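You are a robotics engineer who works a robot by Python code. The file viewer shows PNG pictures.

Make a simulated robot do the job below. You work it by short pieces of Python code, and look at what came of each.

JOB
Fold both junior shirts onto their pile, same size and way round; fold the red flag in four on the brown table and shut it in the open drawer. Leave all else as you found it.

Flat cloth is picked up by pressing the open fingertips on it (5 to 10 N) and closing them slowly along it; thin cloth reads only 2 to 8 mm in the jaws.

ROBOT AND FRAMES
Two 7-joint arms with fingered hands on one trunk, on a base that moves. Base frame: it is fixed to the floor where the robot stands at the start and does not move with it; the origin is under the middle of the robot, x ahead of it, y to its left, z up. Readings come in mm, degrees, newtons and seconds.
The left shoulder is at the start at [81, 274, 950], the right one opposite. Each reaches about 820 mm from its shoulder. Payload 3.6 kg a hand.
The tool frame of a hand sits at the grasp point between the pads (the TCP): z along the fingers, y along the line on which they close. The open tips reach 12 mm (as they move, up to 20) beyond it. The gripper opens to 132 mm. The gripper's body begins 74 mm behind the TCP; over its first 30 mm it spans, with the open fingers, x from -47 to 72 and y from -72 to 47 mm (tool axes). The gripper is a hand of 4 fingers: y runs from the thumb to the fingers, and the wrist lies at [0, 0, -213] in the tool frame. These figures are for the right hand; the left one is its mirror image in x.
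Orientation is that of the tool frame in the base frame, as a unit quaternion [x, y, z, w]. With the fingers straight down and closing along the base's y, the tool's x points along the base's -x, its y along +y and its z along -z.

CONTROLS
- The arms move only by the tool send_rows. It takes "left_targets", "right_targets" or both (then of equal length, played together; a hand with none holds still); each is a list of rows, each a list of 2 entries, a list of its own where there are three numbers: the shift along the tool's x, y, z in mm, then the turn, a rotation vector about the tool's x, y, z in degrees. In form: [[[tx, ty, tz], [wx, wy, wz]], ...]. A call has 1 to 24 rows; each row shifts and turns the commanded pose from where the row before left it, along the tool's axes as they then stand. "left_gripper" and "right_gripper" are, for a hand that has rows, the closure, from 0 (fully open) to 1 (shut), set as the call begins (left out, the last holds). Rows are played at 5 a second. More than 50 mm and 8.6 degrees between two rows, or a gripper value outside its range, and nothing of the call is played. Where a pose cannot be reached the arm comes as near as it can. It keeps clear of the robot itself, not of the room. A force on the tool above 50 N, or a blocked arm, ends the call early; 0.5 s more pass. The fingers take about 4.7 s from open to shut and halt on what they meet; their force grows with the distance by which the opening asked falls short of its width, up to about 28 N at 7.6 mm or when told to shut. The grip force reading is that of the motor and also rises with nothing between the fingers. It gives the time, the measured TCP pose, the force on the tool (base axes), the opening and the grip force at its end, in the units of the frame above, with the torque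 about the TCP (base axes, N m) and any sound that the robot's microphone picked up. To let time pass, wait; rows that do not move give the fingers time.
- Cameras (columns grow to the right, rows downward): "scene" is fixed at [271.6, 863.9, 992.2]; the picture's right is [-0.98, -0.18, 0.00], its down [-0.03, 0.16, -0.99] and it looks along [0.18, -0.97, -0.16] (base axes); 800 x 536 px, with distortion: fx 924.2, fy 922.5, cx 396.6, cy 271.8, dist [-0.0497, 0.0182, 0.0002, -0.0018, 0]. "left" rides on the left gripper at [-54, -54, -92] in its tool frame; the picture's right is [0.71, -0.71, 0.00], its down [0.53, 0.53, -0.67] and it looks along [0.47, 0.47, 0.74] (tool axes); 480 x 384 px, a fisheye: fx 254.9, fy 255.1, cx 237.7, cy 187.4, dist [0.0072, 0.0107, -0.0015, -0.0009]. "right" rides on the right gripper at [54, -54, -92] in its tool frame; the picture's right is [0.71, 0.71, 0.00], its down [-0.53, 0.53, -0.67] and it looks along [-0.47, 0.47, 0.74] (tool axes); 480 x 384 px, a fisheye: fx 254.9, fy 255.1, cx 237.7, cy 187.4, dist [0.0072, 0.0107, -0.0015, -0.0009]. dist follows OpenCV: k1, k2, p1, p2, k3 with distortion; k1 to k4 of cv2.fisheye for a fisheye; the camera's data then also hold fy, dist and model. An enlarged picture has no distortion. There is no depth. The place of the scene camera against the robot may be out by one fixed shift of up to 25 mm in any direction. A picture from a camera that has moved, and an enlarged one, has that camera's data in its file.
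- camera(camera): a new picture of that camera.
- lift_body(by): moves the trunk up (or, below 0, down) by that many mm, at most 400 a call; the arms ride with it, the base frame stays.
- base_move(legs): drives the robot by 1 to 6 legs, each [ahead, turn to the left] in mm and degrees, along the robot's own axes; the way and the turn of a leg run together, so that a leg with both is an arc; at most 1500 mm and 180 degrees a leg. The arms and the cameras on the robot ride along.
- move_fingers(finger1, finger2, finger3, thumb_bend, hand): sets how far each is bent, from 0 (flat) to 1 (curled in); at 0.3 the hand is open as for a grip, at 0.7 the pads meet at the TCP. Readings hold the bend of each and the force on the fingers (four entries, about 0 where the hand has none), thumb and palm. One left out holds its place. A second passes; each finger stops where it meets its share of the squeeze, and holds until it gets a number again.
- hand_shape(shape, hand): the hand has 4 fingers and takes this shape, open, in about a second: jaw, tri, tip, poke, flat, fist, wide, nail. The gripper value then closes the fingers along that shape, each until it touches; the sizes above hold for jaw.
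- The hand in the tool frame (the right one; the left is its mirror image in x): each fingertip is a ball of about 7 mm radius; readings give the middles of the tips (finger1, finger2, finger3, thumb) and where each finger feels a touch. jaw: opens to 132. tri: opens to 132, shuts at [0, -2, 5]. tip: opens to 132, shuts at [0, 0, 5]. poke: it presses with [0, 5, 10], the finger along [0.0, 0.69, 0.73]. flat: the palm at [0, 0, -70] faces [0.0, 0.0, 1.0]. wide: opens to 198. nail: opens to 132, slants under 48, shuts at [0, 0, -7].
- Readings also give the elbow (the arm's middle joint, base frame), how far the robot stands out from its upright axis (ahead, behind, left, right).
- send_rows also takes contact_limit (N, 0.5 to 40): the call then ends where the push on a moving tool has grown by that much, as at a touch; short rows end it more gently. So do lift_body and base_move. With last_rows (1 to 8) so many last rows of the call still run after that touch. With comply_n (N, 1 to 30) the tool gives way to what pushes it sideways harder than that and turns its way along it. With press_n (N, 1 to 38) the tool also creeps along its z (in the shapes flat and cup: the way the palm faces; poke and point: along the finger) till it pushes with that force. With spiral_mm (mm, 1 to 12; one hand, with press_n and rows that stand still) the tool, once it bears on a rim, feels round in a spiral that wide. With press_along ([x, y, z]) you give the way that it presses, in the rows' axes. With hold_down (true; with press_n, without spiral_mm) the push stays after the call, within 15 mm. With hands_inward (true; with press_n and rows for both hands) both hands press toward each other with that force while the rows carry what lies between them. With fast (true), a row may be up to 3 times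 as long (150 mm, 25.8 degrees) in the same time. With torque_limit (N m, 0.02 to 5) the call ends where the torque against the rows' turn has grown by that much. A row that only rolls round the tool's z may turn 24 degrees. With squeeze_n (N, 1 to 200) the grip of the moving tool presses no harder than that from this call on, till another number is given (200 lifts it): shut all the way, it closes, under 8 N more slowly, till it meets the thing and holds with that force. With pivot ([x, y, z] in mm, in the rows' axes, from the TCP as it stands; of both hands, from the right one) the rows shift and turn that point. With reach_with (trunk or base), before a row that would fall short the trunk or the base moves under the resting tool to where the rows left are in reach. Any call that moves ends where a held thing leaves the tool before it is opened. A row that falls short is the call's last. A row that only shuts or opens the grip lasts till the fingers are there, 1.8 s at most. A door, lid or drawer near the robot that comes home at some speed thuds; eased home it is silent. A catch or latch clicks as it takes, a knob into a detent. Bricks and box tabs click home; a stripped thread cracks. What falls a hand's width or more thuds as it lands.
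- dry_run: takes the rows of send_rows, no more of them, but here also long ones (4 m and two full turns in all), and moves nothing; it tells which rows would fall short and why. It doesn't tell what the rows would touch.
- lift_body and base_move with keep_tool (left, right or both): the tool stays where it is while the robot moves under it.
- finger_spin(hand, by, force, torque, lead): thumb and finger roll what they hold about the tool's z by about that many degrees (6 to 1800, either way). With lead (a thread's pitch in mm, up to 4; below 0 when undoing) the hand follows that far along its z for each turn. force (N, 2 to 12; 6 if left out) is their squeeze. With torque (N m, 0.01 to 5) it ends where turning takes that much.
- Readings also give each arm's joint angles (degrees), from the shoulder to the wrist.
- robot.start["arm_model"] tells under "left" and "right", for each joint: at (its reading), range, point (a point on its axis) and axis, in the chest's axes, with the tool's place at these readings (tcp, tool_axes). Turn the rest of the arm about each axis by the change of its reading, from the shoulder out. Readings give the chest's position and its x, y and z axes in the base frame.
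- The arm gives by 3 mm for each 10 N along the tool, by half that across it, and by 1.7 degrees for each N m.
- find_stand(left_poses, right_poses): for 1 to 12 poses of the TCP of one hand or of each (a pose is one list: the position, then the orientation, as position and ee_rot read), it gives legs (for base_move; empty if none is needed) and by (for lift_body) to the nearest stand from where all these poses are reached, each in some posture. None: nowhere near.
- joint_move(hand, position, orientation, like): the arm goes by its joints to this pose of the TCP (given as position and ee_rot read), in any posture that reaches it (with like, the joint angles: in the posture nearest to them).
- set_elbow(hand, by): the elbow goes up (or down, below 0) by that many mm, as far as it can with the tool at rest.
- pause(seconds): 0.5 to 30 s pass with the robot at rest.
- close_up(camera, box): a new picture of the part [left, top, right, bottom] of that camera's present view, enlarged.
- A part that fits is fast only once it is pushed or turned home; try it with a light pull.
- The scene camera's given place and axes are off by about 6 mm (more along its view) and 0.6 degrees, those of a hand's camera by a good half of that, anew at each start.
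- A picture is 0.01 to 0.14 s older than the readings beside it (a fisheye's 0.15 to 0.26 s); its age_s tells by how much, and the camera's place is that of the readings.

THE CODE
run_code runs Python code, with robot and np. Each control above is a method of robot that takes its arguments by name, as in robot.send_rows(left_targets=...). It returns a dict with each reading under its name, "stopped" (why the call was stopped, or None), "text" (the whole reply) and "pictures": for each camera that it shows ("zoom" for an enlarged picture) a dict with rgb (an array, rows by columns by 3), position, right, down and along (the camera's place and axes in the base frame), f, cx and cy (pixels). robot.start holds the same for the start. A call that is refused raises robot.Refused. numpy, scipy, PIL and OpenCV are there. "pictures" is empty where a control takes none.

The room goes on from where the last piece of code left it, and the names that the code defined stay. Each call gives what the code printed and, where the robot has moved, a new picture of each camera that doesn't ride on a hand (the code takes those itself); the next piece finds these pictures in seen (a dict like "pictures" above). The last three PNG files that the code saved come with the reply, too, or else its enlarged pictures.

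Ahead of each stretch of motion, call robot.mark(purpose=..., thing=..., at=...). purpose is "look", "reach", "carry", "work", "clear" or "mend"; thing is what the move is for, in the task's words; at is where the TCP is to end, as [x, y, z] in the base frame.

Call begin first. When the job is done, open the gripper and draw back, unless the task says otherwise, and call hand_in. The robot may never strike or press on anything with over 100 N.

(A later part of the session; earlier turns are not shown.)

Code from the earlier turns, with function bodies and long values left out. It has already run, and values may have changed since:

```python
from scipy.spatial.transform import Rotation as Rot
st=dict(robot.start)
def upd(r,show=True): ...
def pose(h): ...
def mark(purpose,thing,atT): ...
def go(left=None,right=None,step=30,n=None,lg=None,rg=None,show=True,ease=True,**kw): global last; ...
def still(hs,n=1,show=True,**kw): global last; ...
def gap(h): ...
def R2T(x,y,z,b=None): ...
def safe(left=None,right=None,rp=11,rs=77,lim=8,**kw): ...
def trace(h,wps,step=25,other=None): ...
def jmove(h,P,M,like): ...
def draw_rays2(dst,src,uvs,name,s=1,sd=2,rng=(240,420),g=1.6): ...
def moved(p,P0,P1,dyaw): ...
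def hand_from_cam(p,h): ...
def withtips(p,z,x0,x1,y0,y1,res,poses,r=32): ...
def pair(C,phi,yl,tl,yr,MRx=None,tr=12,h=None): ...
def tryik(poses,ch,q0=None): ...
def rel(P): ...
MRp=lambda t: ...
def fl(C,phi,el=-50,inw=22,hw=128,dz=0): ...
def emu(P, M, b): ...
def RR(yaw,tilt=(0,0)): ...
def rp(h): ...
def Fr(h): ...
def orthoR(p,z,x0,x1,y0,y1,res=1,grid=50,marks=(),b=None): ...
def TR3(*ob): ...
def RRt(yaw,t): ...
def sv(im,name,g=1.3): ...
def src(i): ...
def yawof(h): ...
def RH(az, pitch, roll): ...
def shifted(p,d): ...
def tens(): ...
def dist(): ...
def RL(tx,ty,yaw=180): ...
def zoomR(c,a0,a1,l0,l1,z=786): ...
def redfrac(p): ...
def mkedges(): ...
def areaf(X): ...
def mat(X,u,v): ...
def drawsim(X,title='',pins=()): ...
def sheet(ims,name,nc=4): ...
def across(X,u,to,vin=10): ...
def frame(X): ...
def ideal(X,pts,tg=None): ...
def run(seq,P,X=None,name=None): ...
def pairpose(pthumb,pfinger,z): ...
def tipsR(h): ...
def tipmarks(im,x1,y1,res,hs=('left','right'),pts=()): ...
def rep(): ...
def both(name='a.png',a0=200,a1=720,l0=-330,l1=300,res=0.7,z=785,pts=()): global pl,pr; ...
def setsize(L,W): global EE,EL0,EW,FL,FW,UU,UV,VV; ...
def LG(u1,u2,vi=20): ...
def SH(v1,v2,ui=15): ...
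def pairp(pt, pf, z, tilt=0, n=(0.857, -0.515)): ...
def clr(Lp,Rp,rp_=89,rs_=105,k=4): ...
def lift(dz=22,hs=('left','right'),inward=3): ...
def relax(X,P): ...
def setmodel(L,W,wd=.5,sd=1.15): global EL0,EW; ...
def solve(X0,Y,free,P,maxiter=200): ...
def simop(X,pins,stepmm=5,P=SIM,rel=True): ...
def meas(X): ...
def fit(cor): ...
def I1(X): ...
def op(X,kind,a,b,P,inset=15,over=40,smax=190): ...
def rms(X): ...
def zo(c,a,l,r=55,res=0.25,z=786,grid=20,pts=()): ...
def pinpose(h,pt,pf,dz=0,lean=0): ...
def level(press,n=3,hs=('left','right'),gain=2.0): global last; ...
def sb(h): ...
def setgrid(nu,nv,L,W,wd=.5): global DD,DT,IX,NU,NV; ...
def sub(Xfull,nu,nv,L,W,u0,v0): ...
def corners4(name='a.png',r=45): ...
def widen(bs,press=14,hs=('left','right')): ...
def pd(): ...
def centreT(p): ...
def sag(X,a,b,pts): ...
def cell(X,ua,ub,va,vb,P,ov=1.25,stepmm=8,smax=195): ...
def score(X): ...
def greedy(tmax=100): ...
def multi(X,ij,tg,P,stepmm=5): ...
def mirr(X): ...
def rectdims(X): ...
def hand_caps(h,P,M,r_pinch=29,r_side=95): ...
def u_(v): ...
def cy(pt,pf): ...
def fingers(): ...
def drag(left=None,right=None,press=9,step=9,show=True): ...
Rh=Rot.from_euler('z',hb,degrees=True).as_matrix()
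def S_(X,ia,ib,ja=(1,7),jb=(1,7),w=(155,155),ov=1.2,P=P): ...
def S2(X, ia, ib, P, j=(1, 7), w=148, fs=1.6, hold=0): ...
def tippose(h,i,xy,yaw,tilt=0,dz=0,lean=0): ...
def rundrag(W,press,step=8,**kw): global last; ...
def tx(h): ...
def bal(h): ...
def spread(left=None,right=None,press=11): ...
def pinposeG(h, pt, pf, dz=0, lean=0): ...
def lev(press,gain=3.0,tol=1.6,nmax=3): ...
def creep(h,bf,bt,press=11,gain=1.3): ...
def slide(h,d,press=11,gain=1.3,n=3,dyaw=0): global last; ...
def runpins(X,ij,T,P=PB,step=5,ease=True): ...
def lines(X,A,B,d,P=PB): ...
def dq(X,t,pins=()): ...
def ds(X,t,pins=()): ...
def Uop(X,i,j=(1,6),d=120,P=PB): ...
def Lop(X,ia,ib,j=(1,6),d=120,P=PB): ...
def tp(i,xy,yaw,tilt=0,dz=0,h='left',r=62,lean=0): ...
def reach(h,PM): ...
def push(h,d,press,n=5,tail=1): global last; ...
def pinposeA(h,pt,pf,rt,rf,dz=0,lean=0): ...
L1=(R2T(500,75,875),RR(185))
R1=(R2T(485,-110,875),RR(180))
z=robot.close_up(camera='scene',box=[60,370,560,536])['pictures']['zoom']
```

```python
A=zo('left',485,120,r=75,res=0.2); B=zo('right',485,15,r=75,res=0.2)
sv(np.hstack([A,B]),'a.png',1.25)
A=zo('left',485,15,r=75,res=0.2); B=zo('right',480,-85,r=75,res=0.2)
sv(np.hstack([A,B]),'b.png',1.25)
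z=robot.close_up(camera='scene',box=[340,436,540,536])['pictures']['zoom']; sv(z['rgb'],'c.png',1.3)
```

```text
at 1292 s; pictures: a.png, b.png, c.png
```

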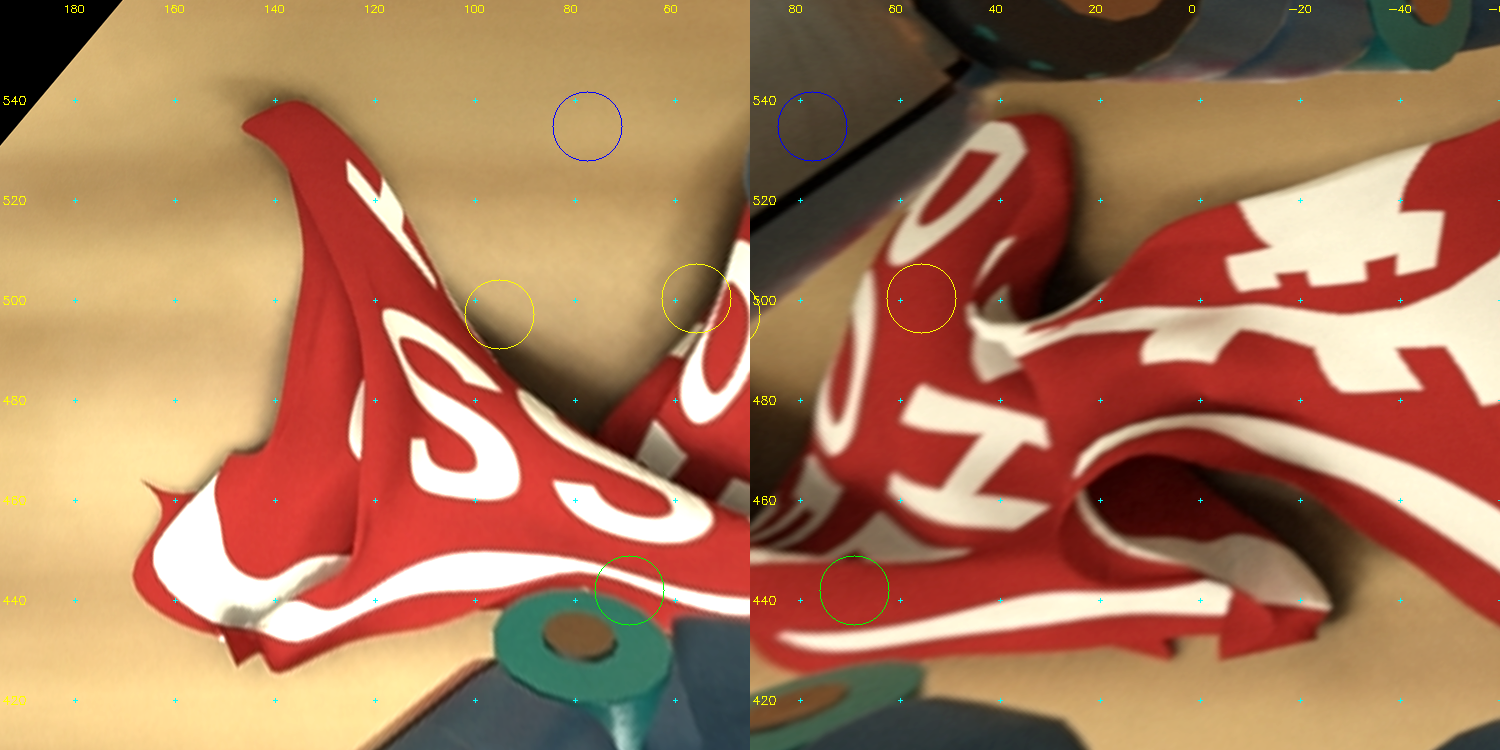

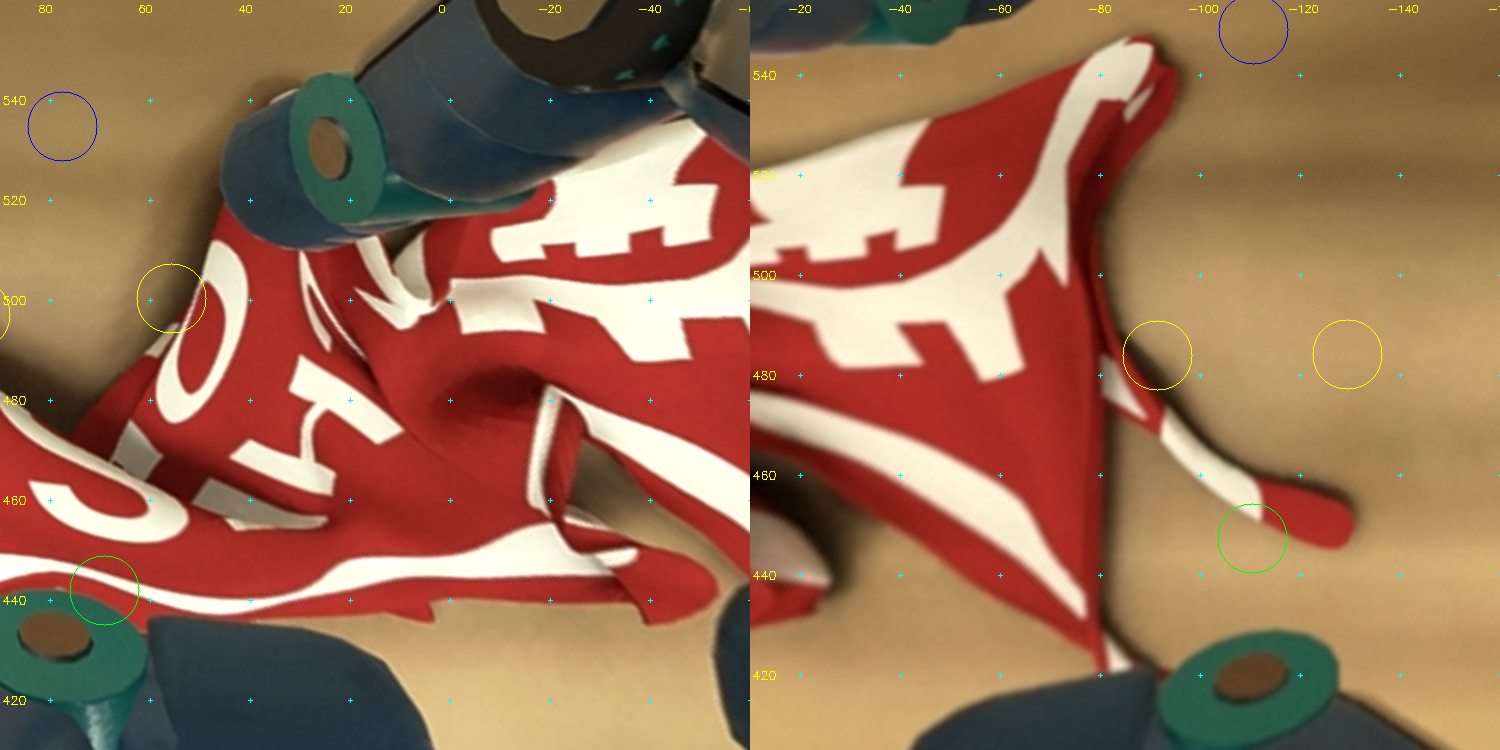

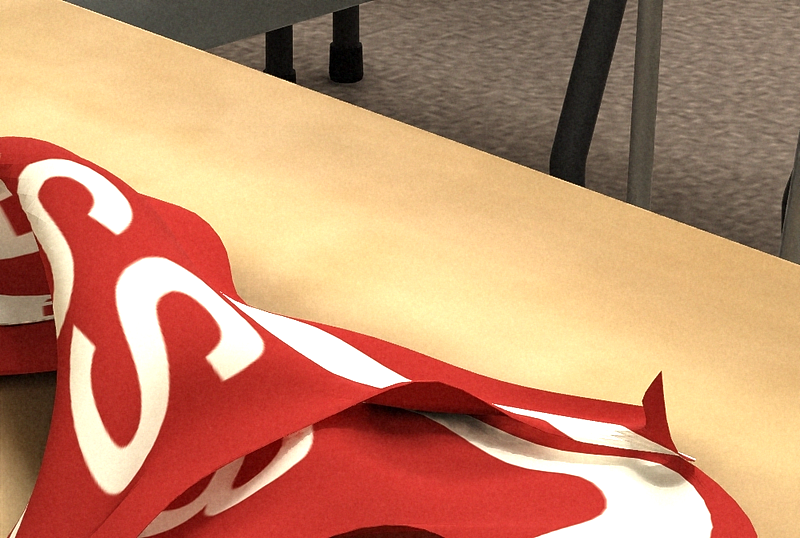

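```python
mark('mend','red flag',R2T(490,137,794))
upd(robot.move_fingers(thumb_bend=0.5,hand='left'),False); upd(robot.move_fingers(finger2=0.48,hand='right'),False)
print(gap('left'),gap('right'))
L1=pinpose('left',(532,134),(435,141),dz=34,lean=0); R1=pinpose('right',(529,36),(438,-19),dz=34,lean=0)
r=safe(left=[L1],right=[R1],**fingers())
A=zo('left',485,125,r=75,res=0.2); B=zo('right',485,10,r=75,res=0.2)
sv(np.hstack([A,B]),'a.png',1.25)
```

```text
96.1 108.1
n 6 hands (27.5, 'palm', 'palm', 5) arms (47.6, 'fore', 'wrist', 5) ik err 0.0 q end {'left': [79, 40, -75, 90, -96, 84, 61], 'right': [90, 20, -83, 76, -90, 80, 43]}
[5 rows] every row is in reach
t=1295.0 stop=None baseT=[-353.2  697.6   -0.8] chestz=1090.8
 left: T=[141.9 827.8 826.8] z_ax=[ 0.01 -0.   -1.  ] y_ax=[-1.    0.09 -0.01] F=[-0.9  0.6  0.5] open=39.7 ff=0.1 q=[79, 41, -75, 90, -96, 84, 60]
 right: T=[121.2 694.8 828.7] z_ax=[-0.01 -0.   -1.  ] y_ax=[-0.86 -0.51  0.01] F=[-1.2 -0.8 -0.8] open=60.3 ff=0.0 q=[90, 19, -82, 75, -89, 80, 42]
  >> stops so far: 2, the hardest at 73 N
at 1295 s; pictures: scene, a.png
```

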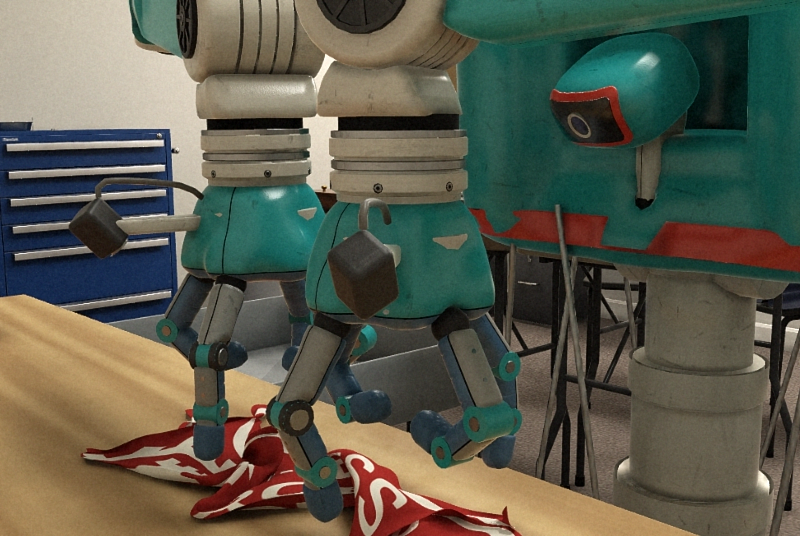

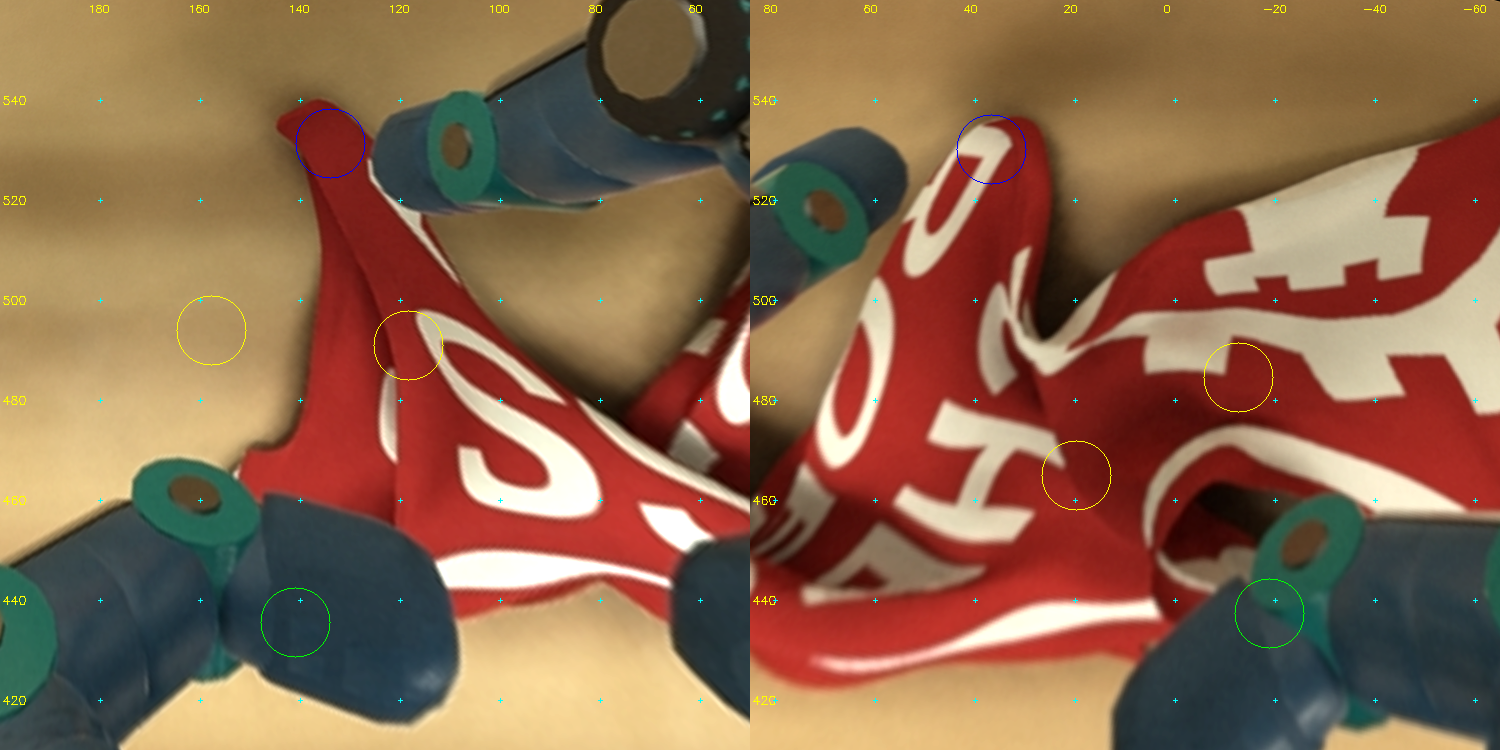

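```python
L1=pinpose('left',(531.5,133.5),(436,141),dz=4); R1=pinpose('right',(528.5,36),(439,-22),dz=4)
go(left=[L1],right=[R1],step=12,show=False)
still(['left','right'],3,show=False,press_n=9); level(14,3,gain=1.2); level(18,3,gain=0.9); print(sb('left'),'|',sb('right')); rep()
both('a.png',a0=380,a1=620,l0=-180,l1=260,res=0.5)
```

```text
left N17.7 f9.1 t8.6 gap 98 bend [0.76, 0.38, 0.77, 0.5] | right N17.5 f11.6 t5.9 gap 109 bend [0.77, 0.48, 0.76, 0.37]
None d 137.1 tens (-2.7, -2.3)
  left [494.3 136.9 793.2] yaw 175.7 F [ 0.6  2.9 17.7] tq [-0.    0.21 -0.06] [0.0, 0.1, 0.1, 0.0, 0.1, 0.1] [0.76, 0.38, 0.77, 0.5] [[495.1, 157.3, 819.9], [434.7, 142.1, 789.2], [491.9, 118.0, 819.3], [532.4, 133.9, 787.8]]
  right [474.4   1.3 794.8] yaw 213.0 F [-1.8 -1.9 17.5] tq [-0.13  0.07  0.01] [0.0, 0.0, 0.0, 0.1, 0.0, 0.0] [0.77, 0.48, 0.76, 0.37] [[484.7, -15.0, 821.6], [438.1, -21.8, 791.4], [464.0, 16.7, 821.7], [530.2, 37.1, 790.6]]
at 1299 s; pictures: scene, a.png
```

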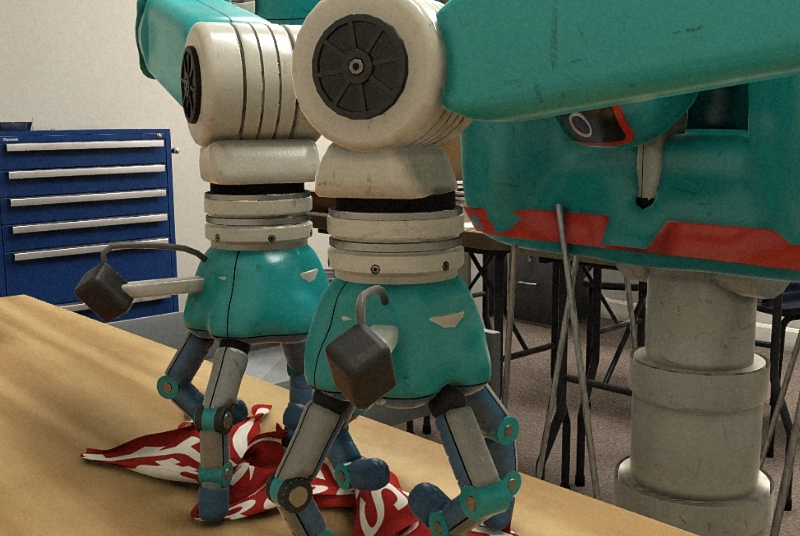

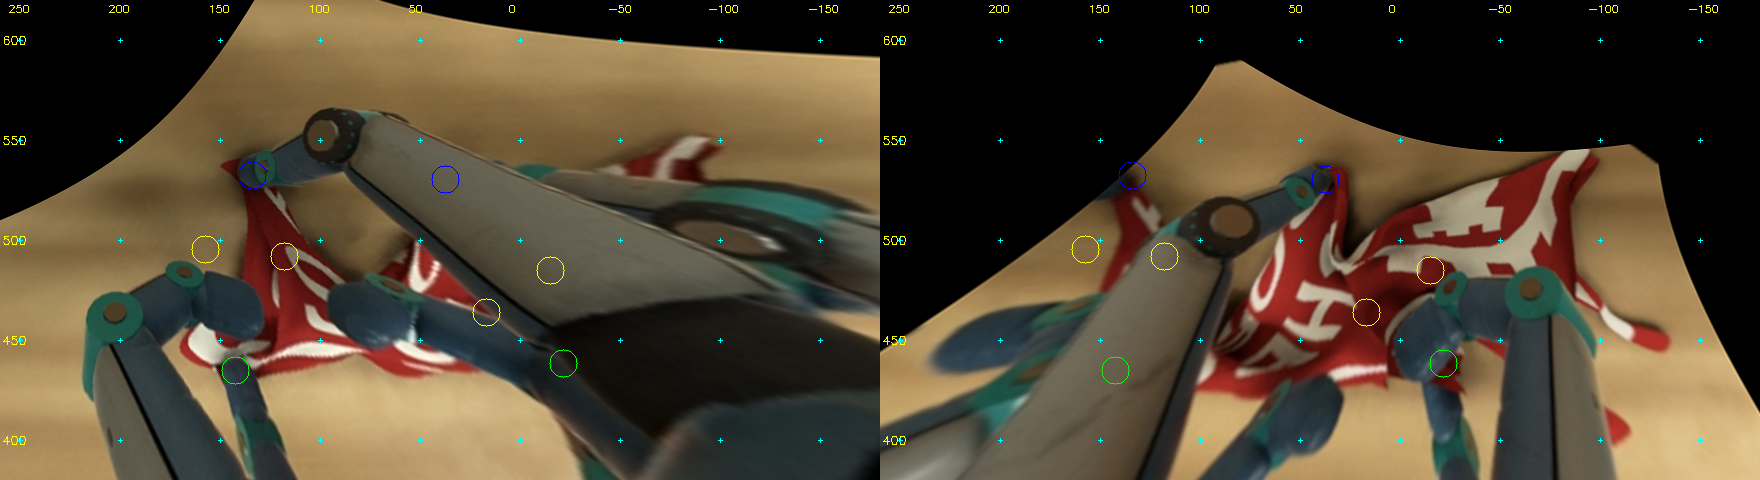

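```python
def rigid(h,i,xy,dyaw):
    P,M=pose(h); t=np.array(st[h+'_fingertips'][i]); z=(P+M@t)[2]; M2=Rot.from_euler('z',dyaw,degrees=True).as_matrix()@M
    return (R2T(xy[0],xy[1],z)-M2@t,M2)
mark('work','red flag',R2T(495,200,794))
level(18,2,gain=0.9)
rundrag(dict(left=[rigid('left',3,(535,200),7)],right=[rigid('right',3,(532,37),-27)]),18,step=8); print(sb('left'),'|',sb('right'))
both('a.png',a0=380,a1=620,l0=-180,l1=260,res=0.5)
```

```text
n 6 hands (32.8, 'palm', 'palm', 0) arms (52.8, 'fore', 'wrist', 0) ik err 0.0 q end {'left': [74, 47, -76, 90, -98, 80, 61], 'right': [88, 13, -84, 69, -92, 78, 67]}
[4 rows] every row is in reach
None d 166.5 tens (5.7, -3.3)
  left [496.8 193.2 792.9] yaw 182.9 F [-0.3 -5.6 18.1] tq [-0.11  0.09  0.16] [0.1, 0.1, 0.0, 0.0, 0.1, 0.0] [0.76, 0.37, 0.77, 0.5] [[495.0, 213.9, 819.4], [435.2, 189.6, 788.8], [496.8, 174.4, 819.2], [534.1, 195.6, 789.3]]
  right [466.3  29.5 794.5] yaw 186.2 F [-1.3 -2.9 17. ] tq [ 0.08 -0.13  0.14] [0.0, 0.1, 0.0, 0.1, 0.0, 0.1] [0.77, 0.49, 0.76, 0.37] [[468.2, 10.2, 821.2], [425.5, 24.8, 791.8], [464.1, 47.8, 821.5], [533.1, 36.1, 789.7]]
left N18.1 f7.7 t10.4 gap 99 bend [0.76, 0.37, 0.77, 0.5] | right N17.0 f9.1 t7.9 gap 108 bend [0.77, 0.49, 0.76, 0.37]
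at 1304 s; pictures: scene, a.png
```

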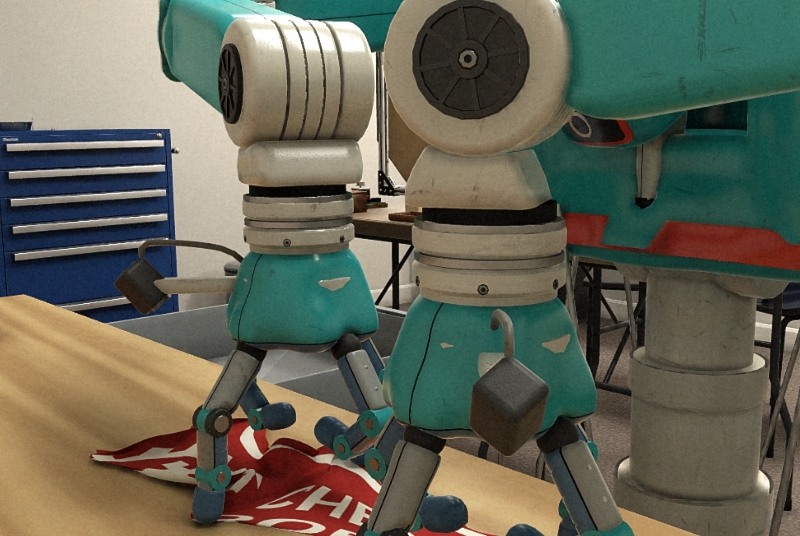

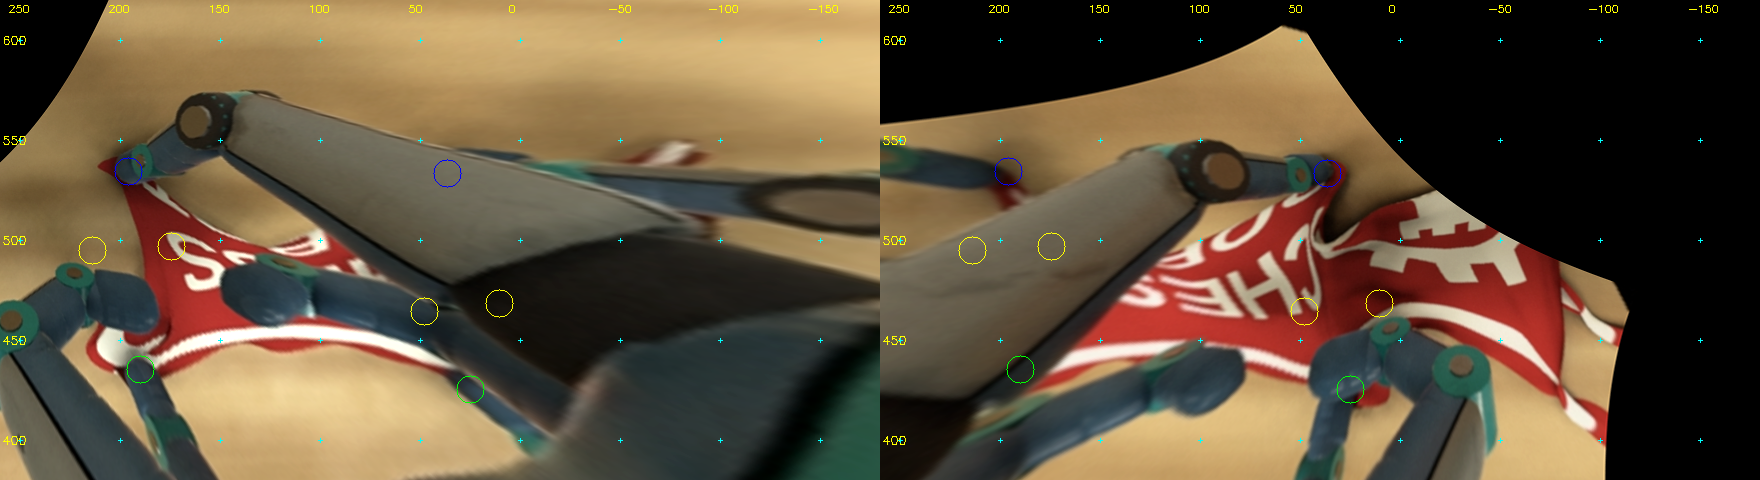

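```python
x=slide('left',(0,24),press=20,gain=0.8,n=4,dyaw=5)
both('a.png',a0=380,a1=620,l0=-180,l1=260,res=0.5)
A=zo('left',485,190,r=72,res=0.2); B=zo('right',480,45,r=72,res=0.2)
sv(np.hstack([A,B]),'b.png',1.25)
```

```text
None left N19.0 f9.3 t9.7 gap 97 bend [0.76, 0.37, 0.77, 0.51] thumb [531.3 219.7] finger [435.  206.1] tens (9.8, -0.5) | other right N20.8 f11.7 t9.1 gap 108
at 1310 s; pictures: scene, a.png, b.png
```

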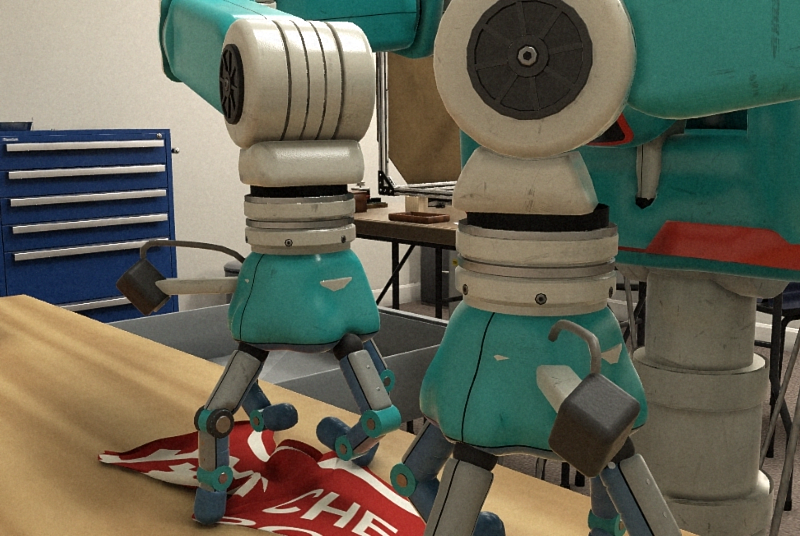

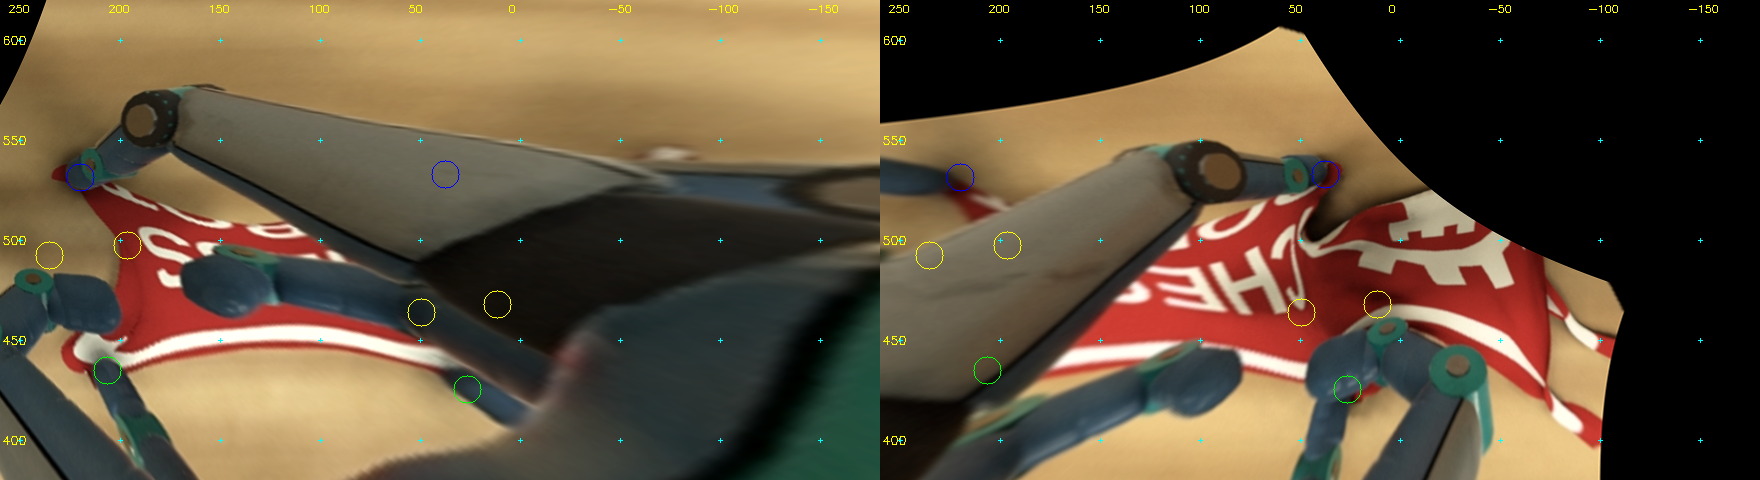

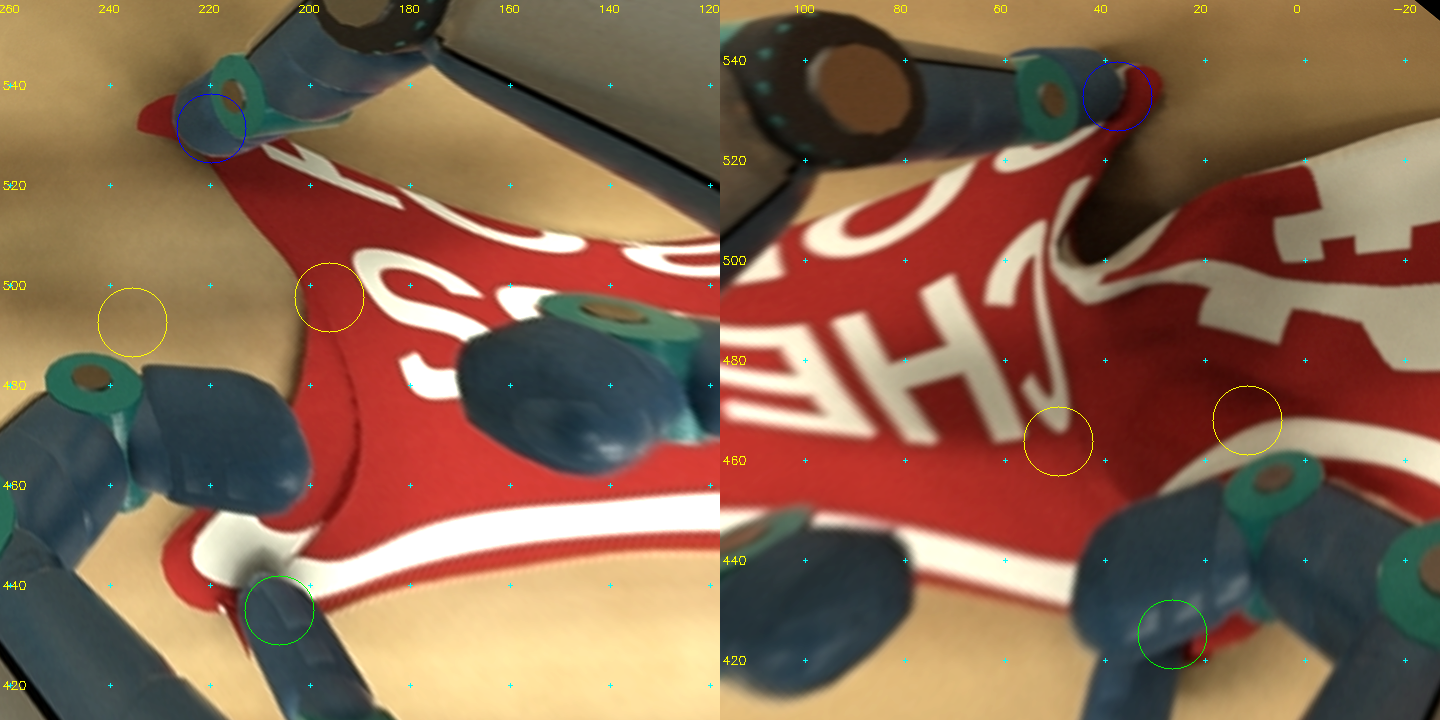

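```python
x=slide('left',(0,13),press=22,gain=0.8,n=3)
x=slide('left',(0,-16),press=14,gain=0.8,n=4); x=slide('left',(0,-8),press=9,gain=0.9,n=3); level(7,3,gain=1.0); rep()
both('b.png',a0=380,a1=620,l0=-180,l1=260,res=0.5)
mark('clear','red flag',R2T(497,205,835))
lift(40,inward=0); rep()
both('a.png',a0=380,a1=620,l0=-180,l1=260,res=0.5)
```

```text
None left N22.4 f11.3 t11.1 gap 98 bend [0.76, 0.36, 0.77, 0.51] thumb [530.7 230.7] finger [433.2 217.1] tens (13.5, 2.4) | other right N20.8 f11.6 t9.2 gap 107
None left N15.2 f7.6 t7.6 gap 98 bend [0.76, 0.37, 0.77, 0.51] thumb [531.3 223.2] finger [434.4 211.1] tens (-1.0, 2.4) | other right N14.1 f7.3 t6.8 gap 107 
None left N10.1 f5.0 t5.1 gap 99 bend [0.76, 0.37, 0.77, 0.5] thumb [532.6 217.2] finger [434.6 204.8] tens (-1.9, 2.2) | other right N9.0 f4.1 t4.9 gap 107 b
None d 182.2 tens (-1.2, 1.7)
  left [495.2 211.7 793.5] yaw 187.3 F [-1.3  1.5  6.3] tq [-0.07  0.03 -0.03] [0.0, 0.1, 0.0, 0.0, 0.1, 0.0] [0.76, 0.38, 0.77, 0.5] [[492.0, 232.0, 820.2], [435.3, 204.3, 788.7], [496.8, 192.8, 819.6], [532.4, 216.3, 789.4]]
  right [466.1  31.9 794.8] yaw 185.9 F [-0.5  1.9  8. ] tq [ 0.1  -0.16  0.  ] [0.0, 0.0, 0.1, 0.0, 0.0, 0.0] [0.77, 0.5, 0.76, 0.37] [[468.0, 12.4, 821.4], [426.3, 28.2, 790.7], [464.0, 50.1, 821.9], [532.4, 38.7, 789.8]]
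stopped in row 3 (left hand): the held thing left the tool; the commanded pose is now the measured one d 183.5 tens (-0.3, -0.6)
  left [495.3 211.5 818.9] yaw 187.5 F [-0.8  0.4  0.3] tq [-0.05 -0.14  0.01] [0.0, 0.0, 0.1, 0.0, 0.0, 0.1] [0.76, 0.39, 0.77, 0.5] [[491.8, 231.8, 845.5], [438.1, 203.3, 813.2], [496.7, 192.6, 845.1], [534.8, 216.8, 814.4]]
  right [467.5  30.1 820.4] yaw 185.9 F [-0.9 -0.5 -0.2] tq [ 0.05 -0.13  0.  ] [0.1, 0.0, 0.0, 0.1, 0.0, 0.0] [0.77, 0.48, 0.76, 0.37] [[469.6, 11.1, 847.3], [424.3, 26.1, 815.6], [465.6, 48.8, 847.2], [533.7, 36.9, 814.8]]
at 1319 s; pictures: scene, b.png, a.png
```

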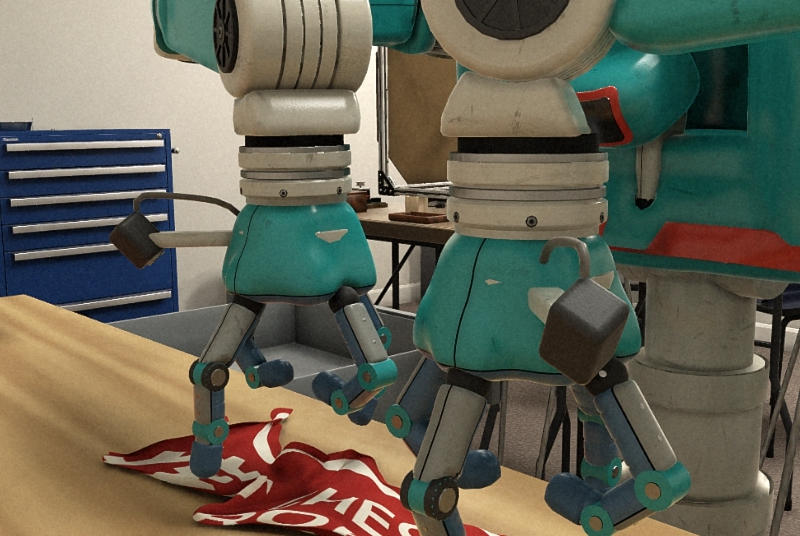

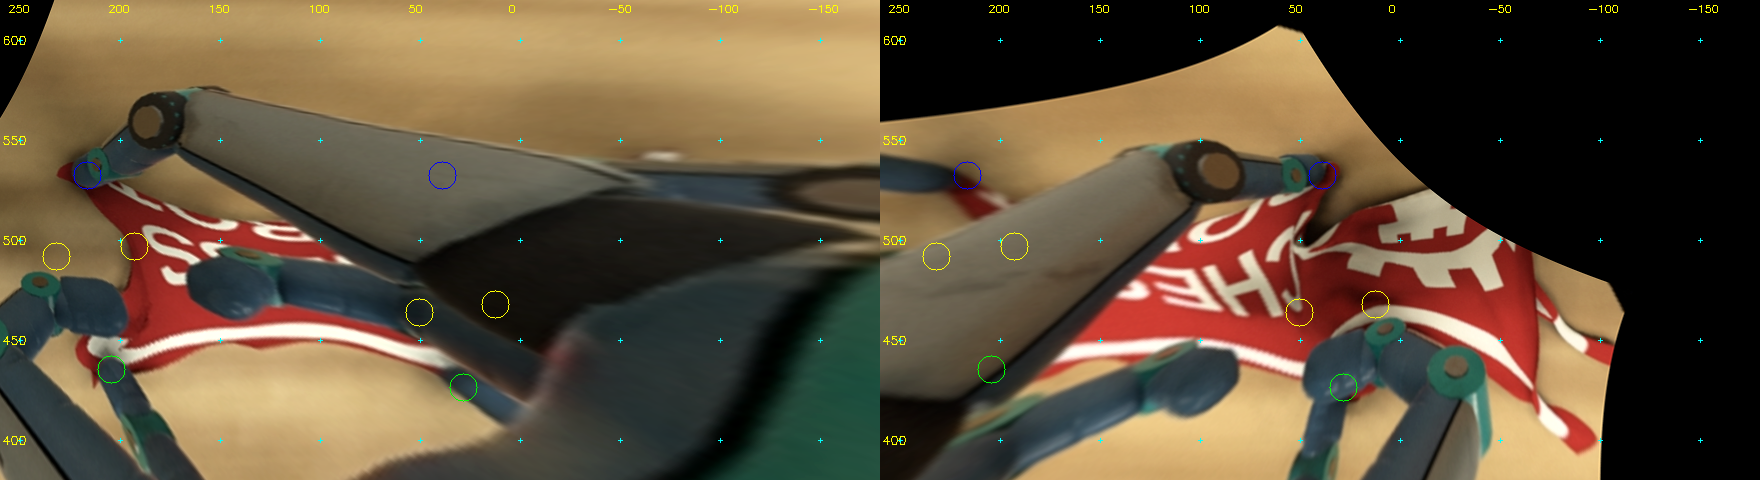

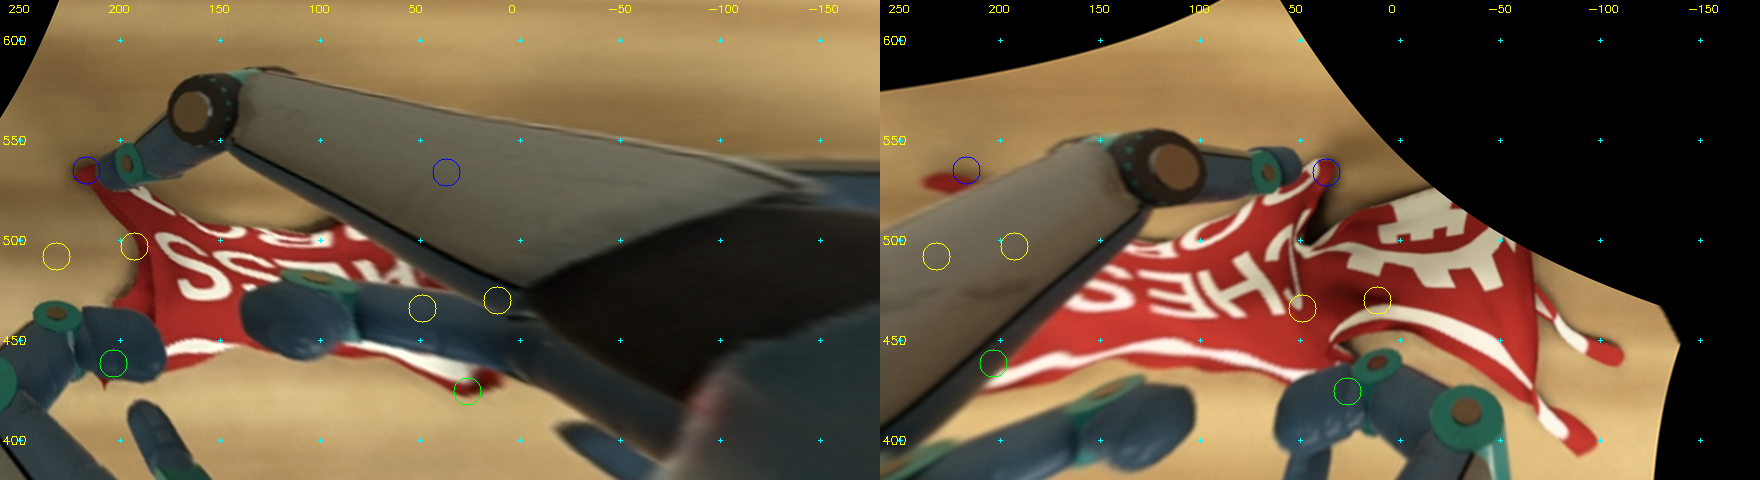

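```python
mark('reach','red flag',R2T(470,-85,860))
L1=(R2T(497,70,870),RR(186)); R1=(R2T(470,-95,870),RR(180))
Pl,Ml=pose('left'); Pr,Mr=pose('right')
r=safe(left=[(Pl+Rh@np.array([0,-25,35]),Ml),L1],right=[(Pr+Rh@np.array([0,-25,35]),Mr),R1],**fingers())
both('a.png',a0=380,a1=620,l0=-180,l1=260,res=0.5)
A=zo('left',482,30,r=75,res=0.2); B=zo('right',472,-65,r=85,res=0.2267)
sv(np.hstack([A,B[:750,:750]]),'b.png',1.25)
```

```text
n 6 hands (39.0, 'sideA', 'sideB', 5) arms (79.2, 'fore', 'fore', 5) ik err 0.0 q end {'left': [86, 31, -73, 82, -93, 88, 74], 'right': [89, 38, -80, 93, -88, 83, 72]}
[4 rows] every row is in reach
t=1320.7 stop=None baseT=[-353.2  697.6   -0.8] chestz=1090.6
 left: T=[144.5 760.8 869.8] z_ax=[-0.  0. -1.] y_ax=[-1.   -0.09  0.  ] F=[-1.2  0.4  0.4] open=39.7 ff=0.1 q=[86, 31, -72, 82, -93, 89, 74]
 right: T=[115.  595.8 869.6] z_ax=[-0.  0. -1.] y_ax=[-1.    0.01  0.  ] F=[-0.9 -0.5 -0.6] open=60.3 ff=0.1 q=[89, 38, -80, 93, -88, 83, 72]
  >> stops so far: 2, the hardest at 73 N
at 1321 s; pictures: scene, a.png, b.png
```

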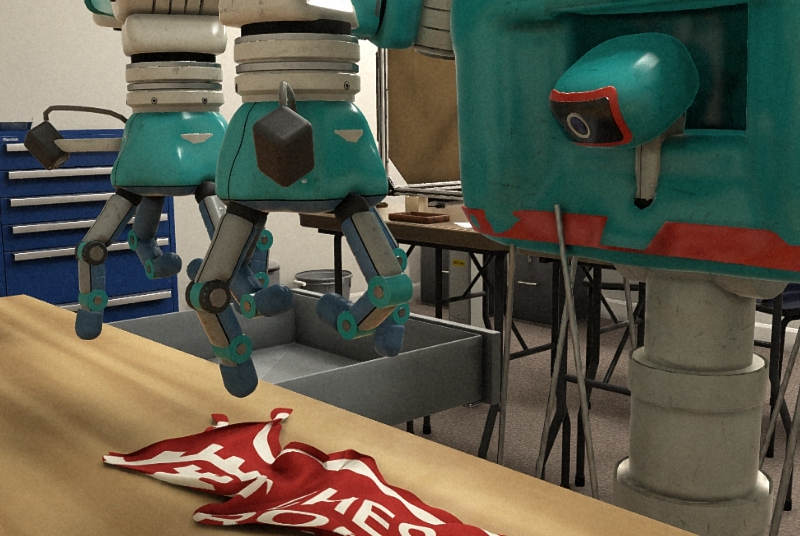

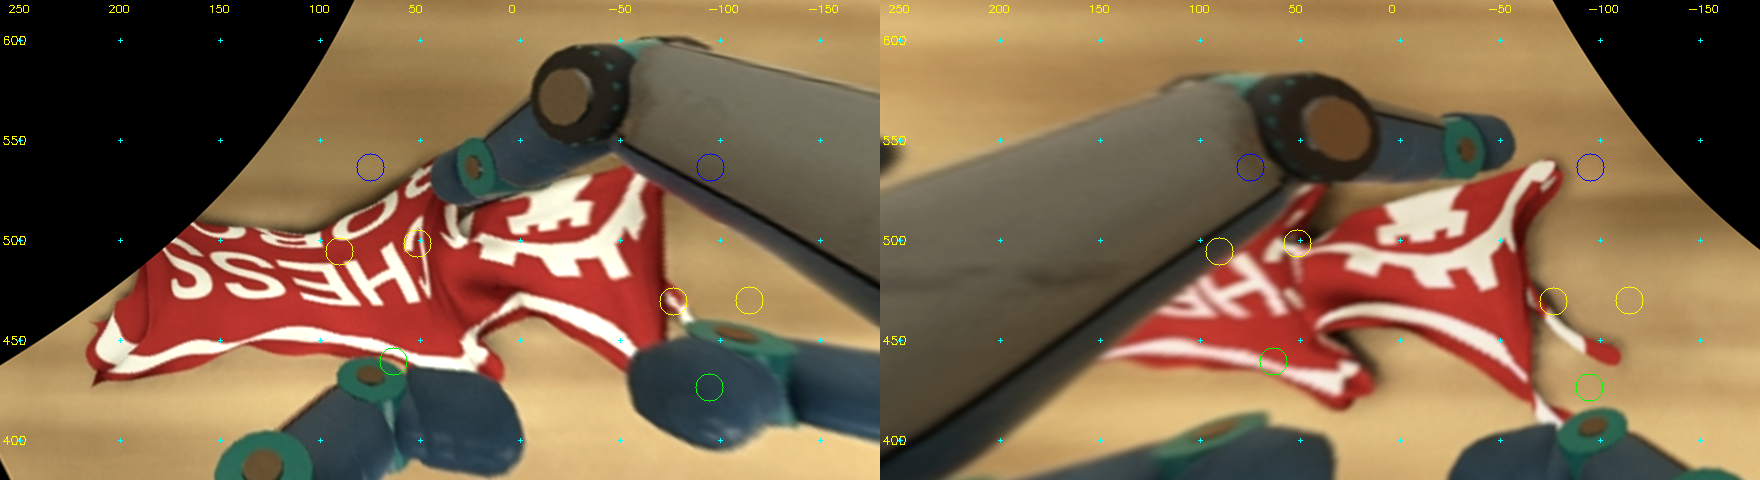

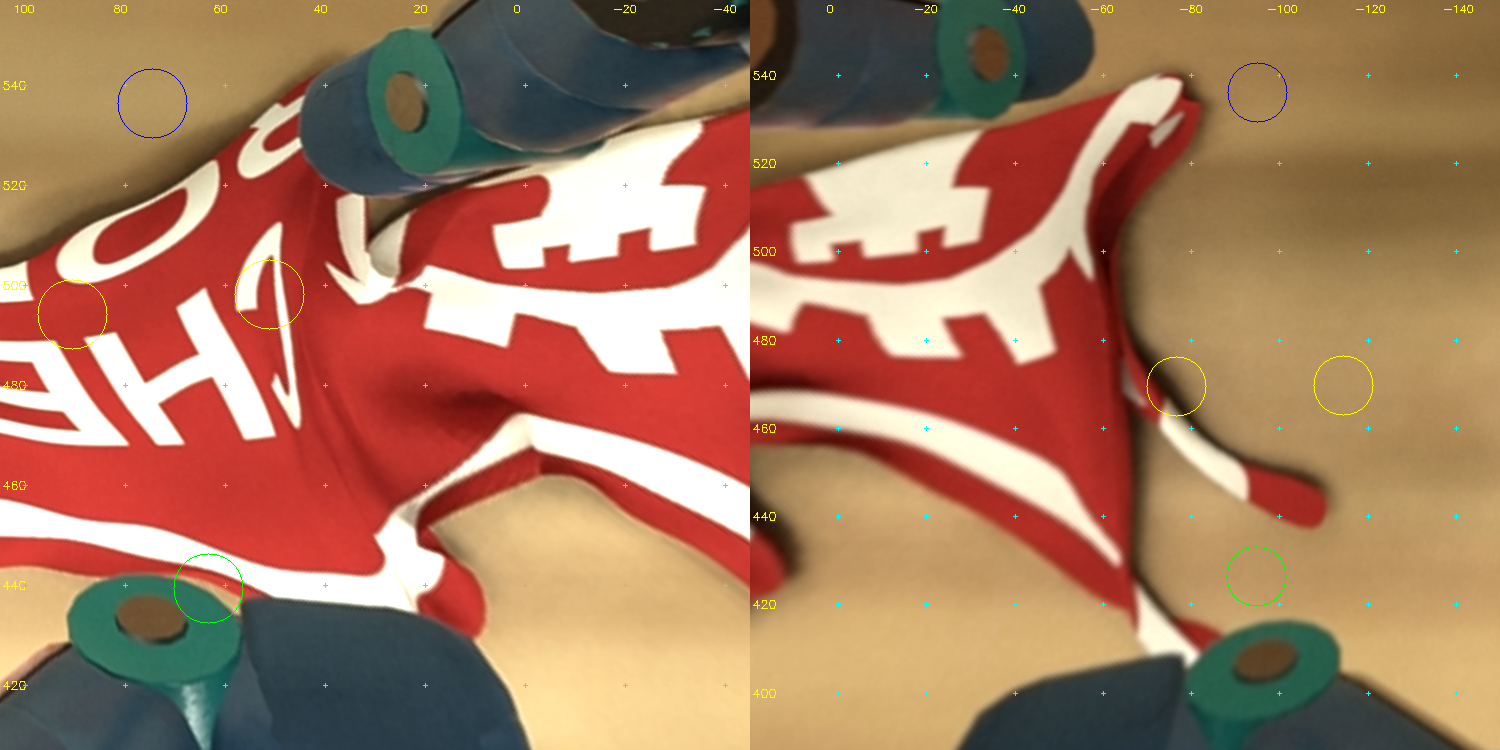

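```python
print(clr(pinposeA('left',(536,34),(434,22),39,64,lean=4),pinposeA('right',(532,-72),(408,-78),75,50,lean=-4),65,-1,3))
mark('reach','red flag',R2T(458,-76,795))
upd(robot.move_fingers(finger2=0.355,hand='left'),False); upd(robot.move_fingers(finger2=0.445,thumb_bend=0.29,hand='right'),False)
print(gap('left'),gap('right'),st['left_fingertips'],st['right_fingertips'])
L1=pinpose('left',(536,34),(434,22),dz=24,lean=4); R1=pinpose('right',(532,-72),(408,-78),dz=24,lean=-4)
r=safe(left=[L1],right=[R1],**fingers())
A=zo('left',482,30,r=75,res=0.2); B=zo('right',470,-65,r=85,res=0.2267)
sv(np.hstack([A,B[:750,:750]]),'b.png',1.25)
```

```text
[(('palm', 'palm'), 18.5), (('palm', 'sideB'), 24.8), (('sideA', 'sideB'), 26.4)]
104.2 127.8 [[-20.5, 0.6, -26.7], [0.1, 64.4, 5.2], [19.0, 0.8, -26.1], [-0.2, -39.8, 4.9]] [[19.3, 0.1, -26.8], [0.0, 49.8, 5.1], [-18.6, 0.2, -26.9], [0.3, -78.0, 3.3]]
n 3 hands (18.2, 'palm', 'palm', 2) arms (51.5, 'fore', 'wrist', 2) ik err 0.0 q end {'left': [82, 24, -74, 77, -97, 81, 74], 'right': [84, 36, -81, 93, -92, 76, 71]}
[2 rows] every row is in reach
t=1323.7 stop=None baseT=[-353.2  697.6   -0.8] chestz=1090.6
 left: T=[143.8 720.6 816.9] z_ax=[-0.   -0.06 -1.  ] y_ax=[-0.99 -0.1   0.01] F=[-1.   0.1  0.1] open=39.7 ff=0.1 q=[82, 24, -74, 77, -96, 82, 74]
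 right: T=[102.3 615.1 818.4] z_ax=[-0.01  0.07 -1.  ] y_ax=[-1.   -0.03  0.01] F=[-0.9 -0.5  0.3] open=69.9 ff=0.1 q=[84, 36, -81, 94, -92, 76, 72]
  >> stops so far: 2, the hardest at 73 N
at 1324 s; pictures: scene, b.png
```

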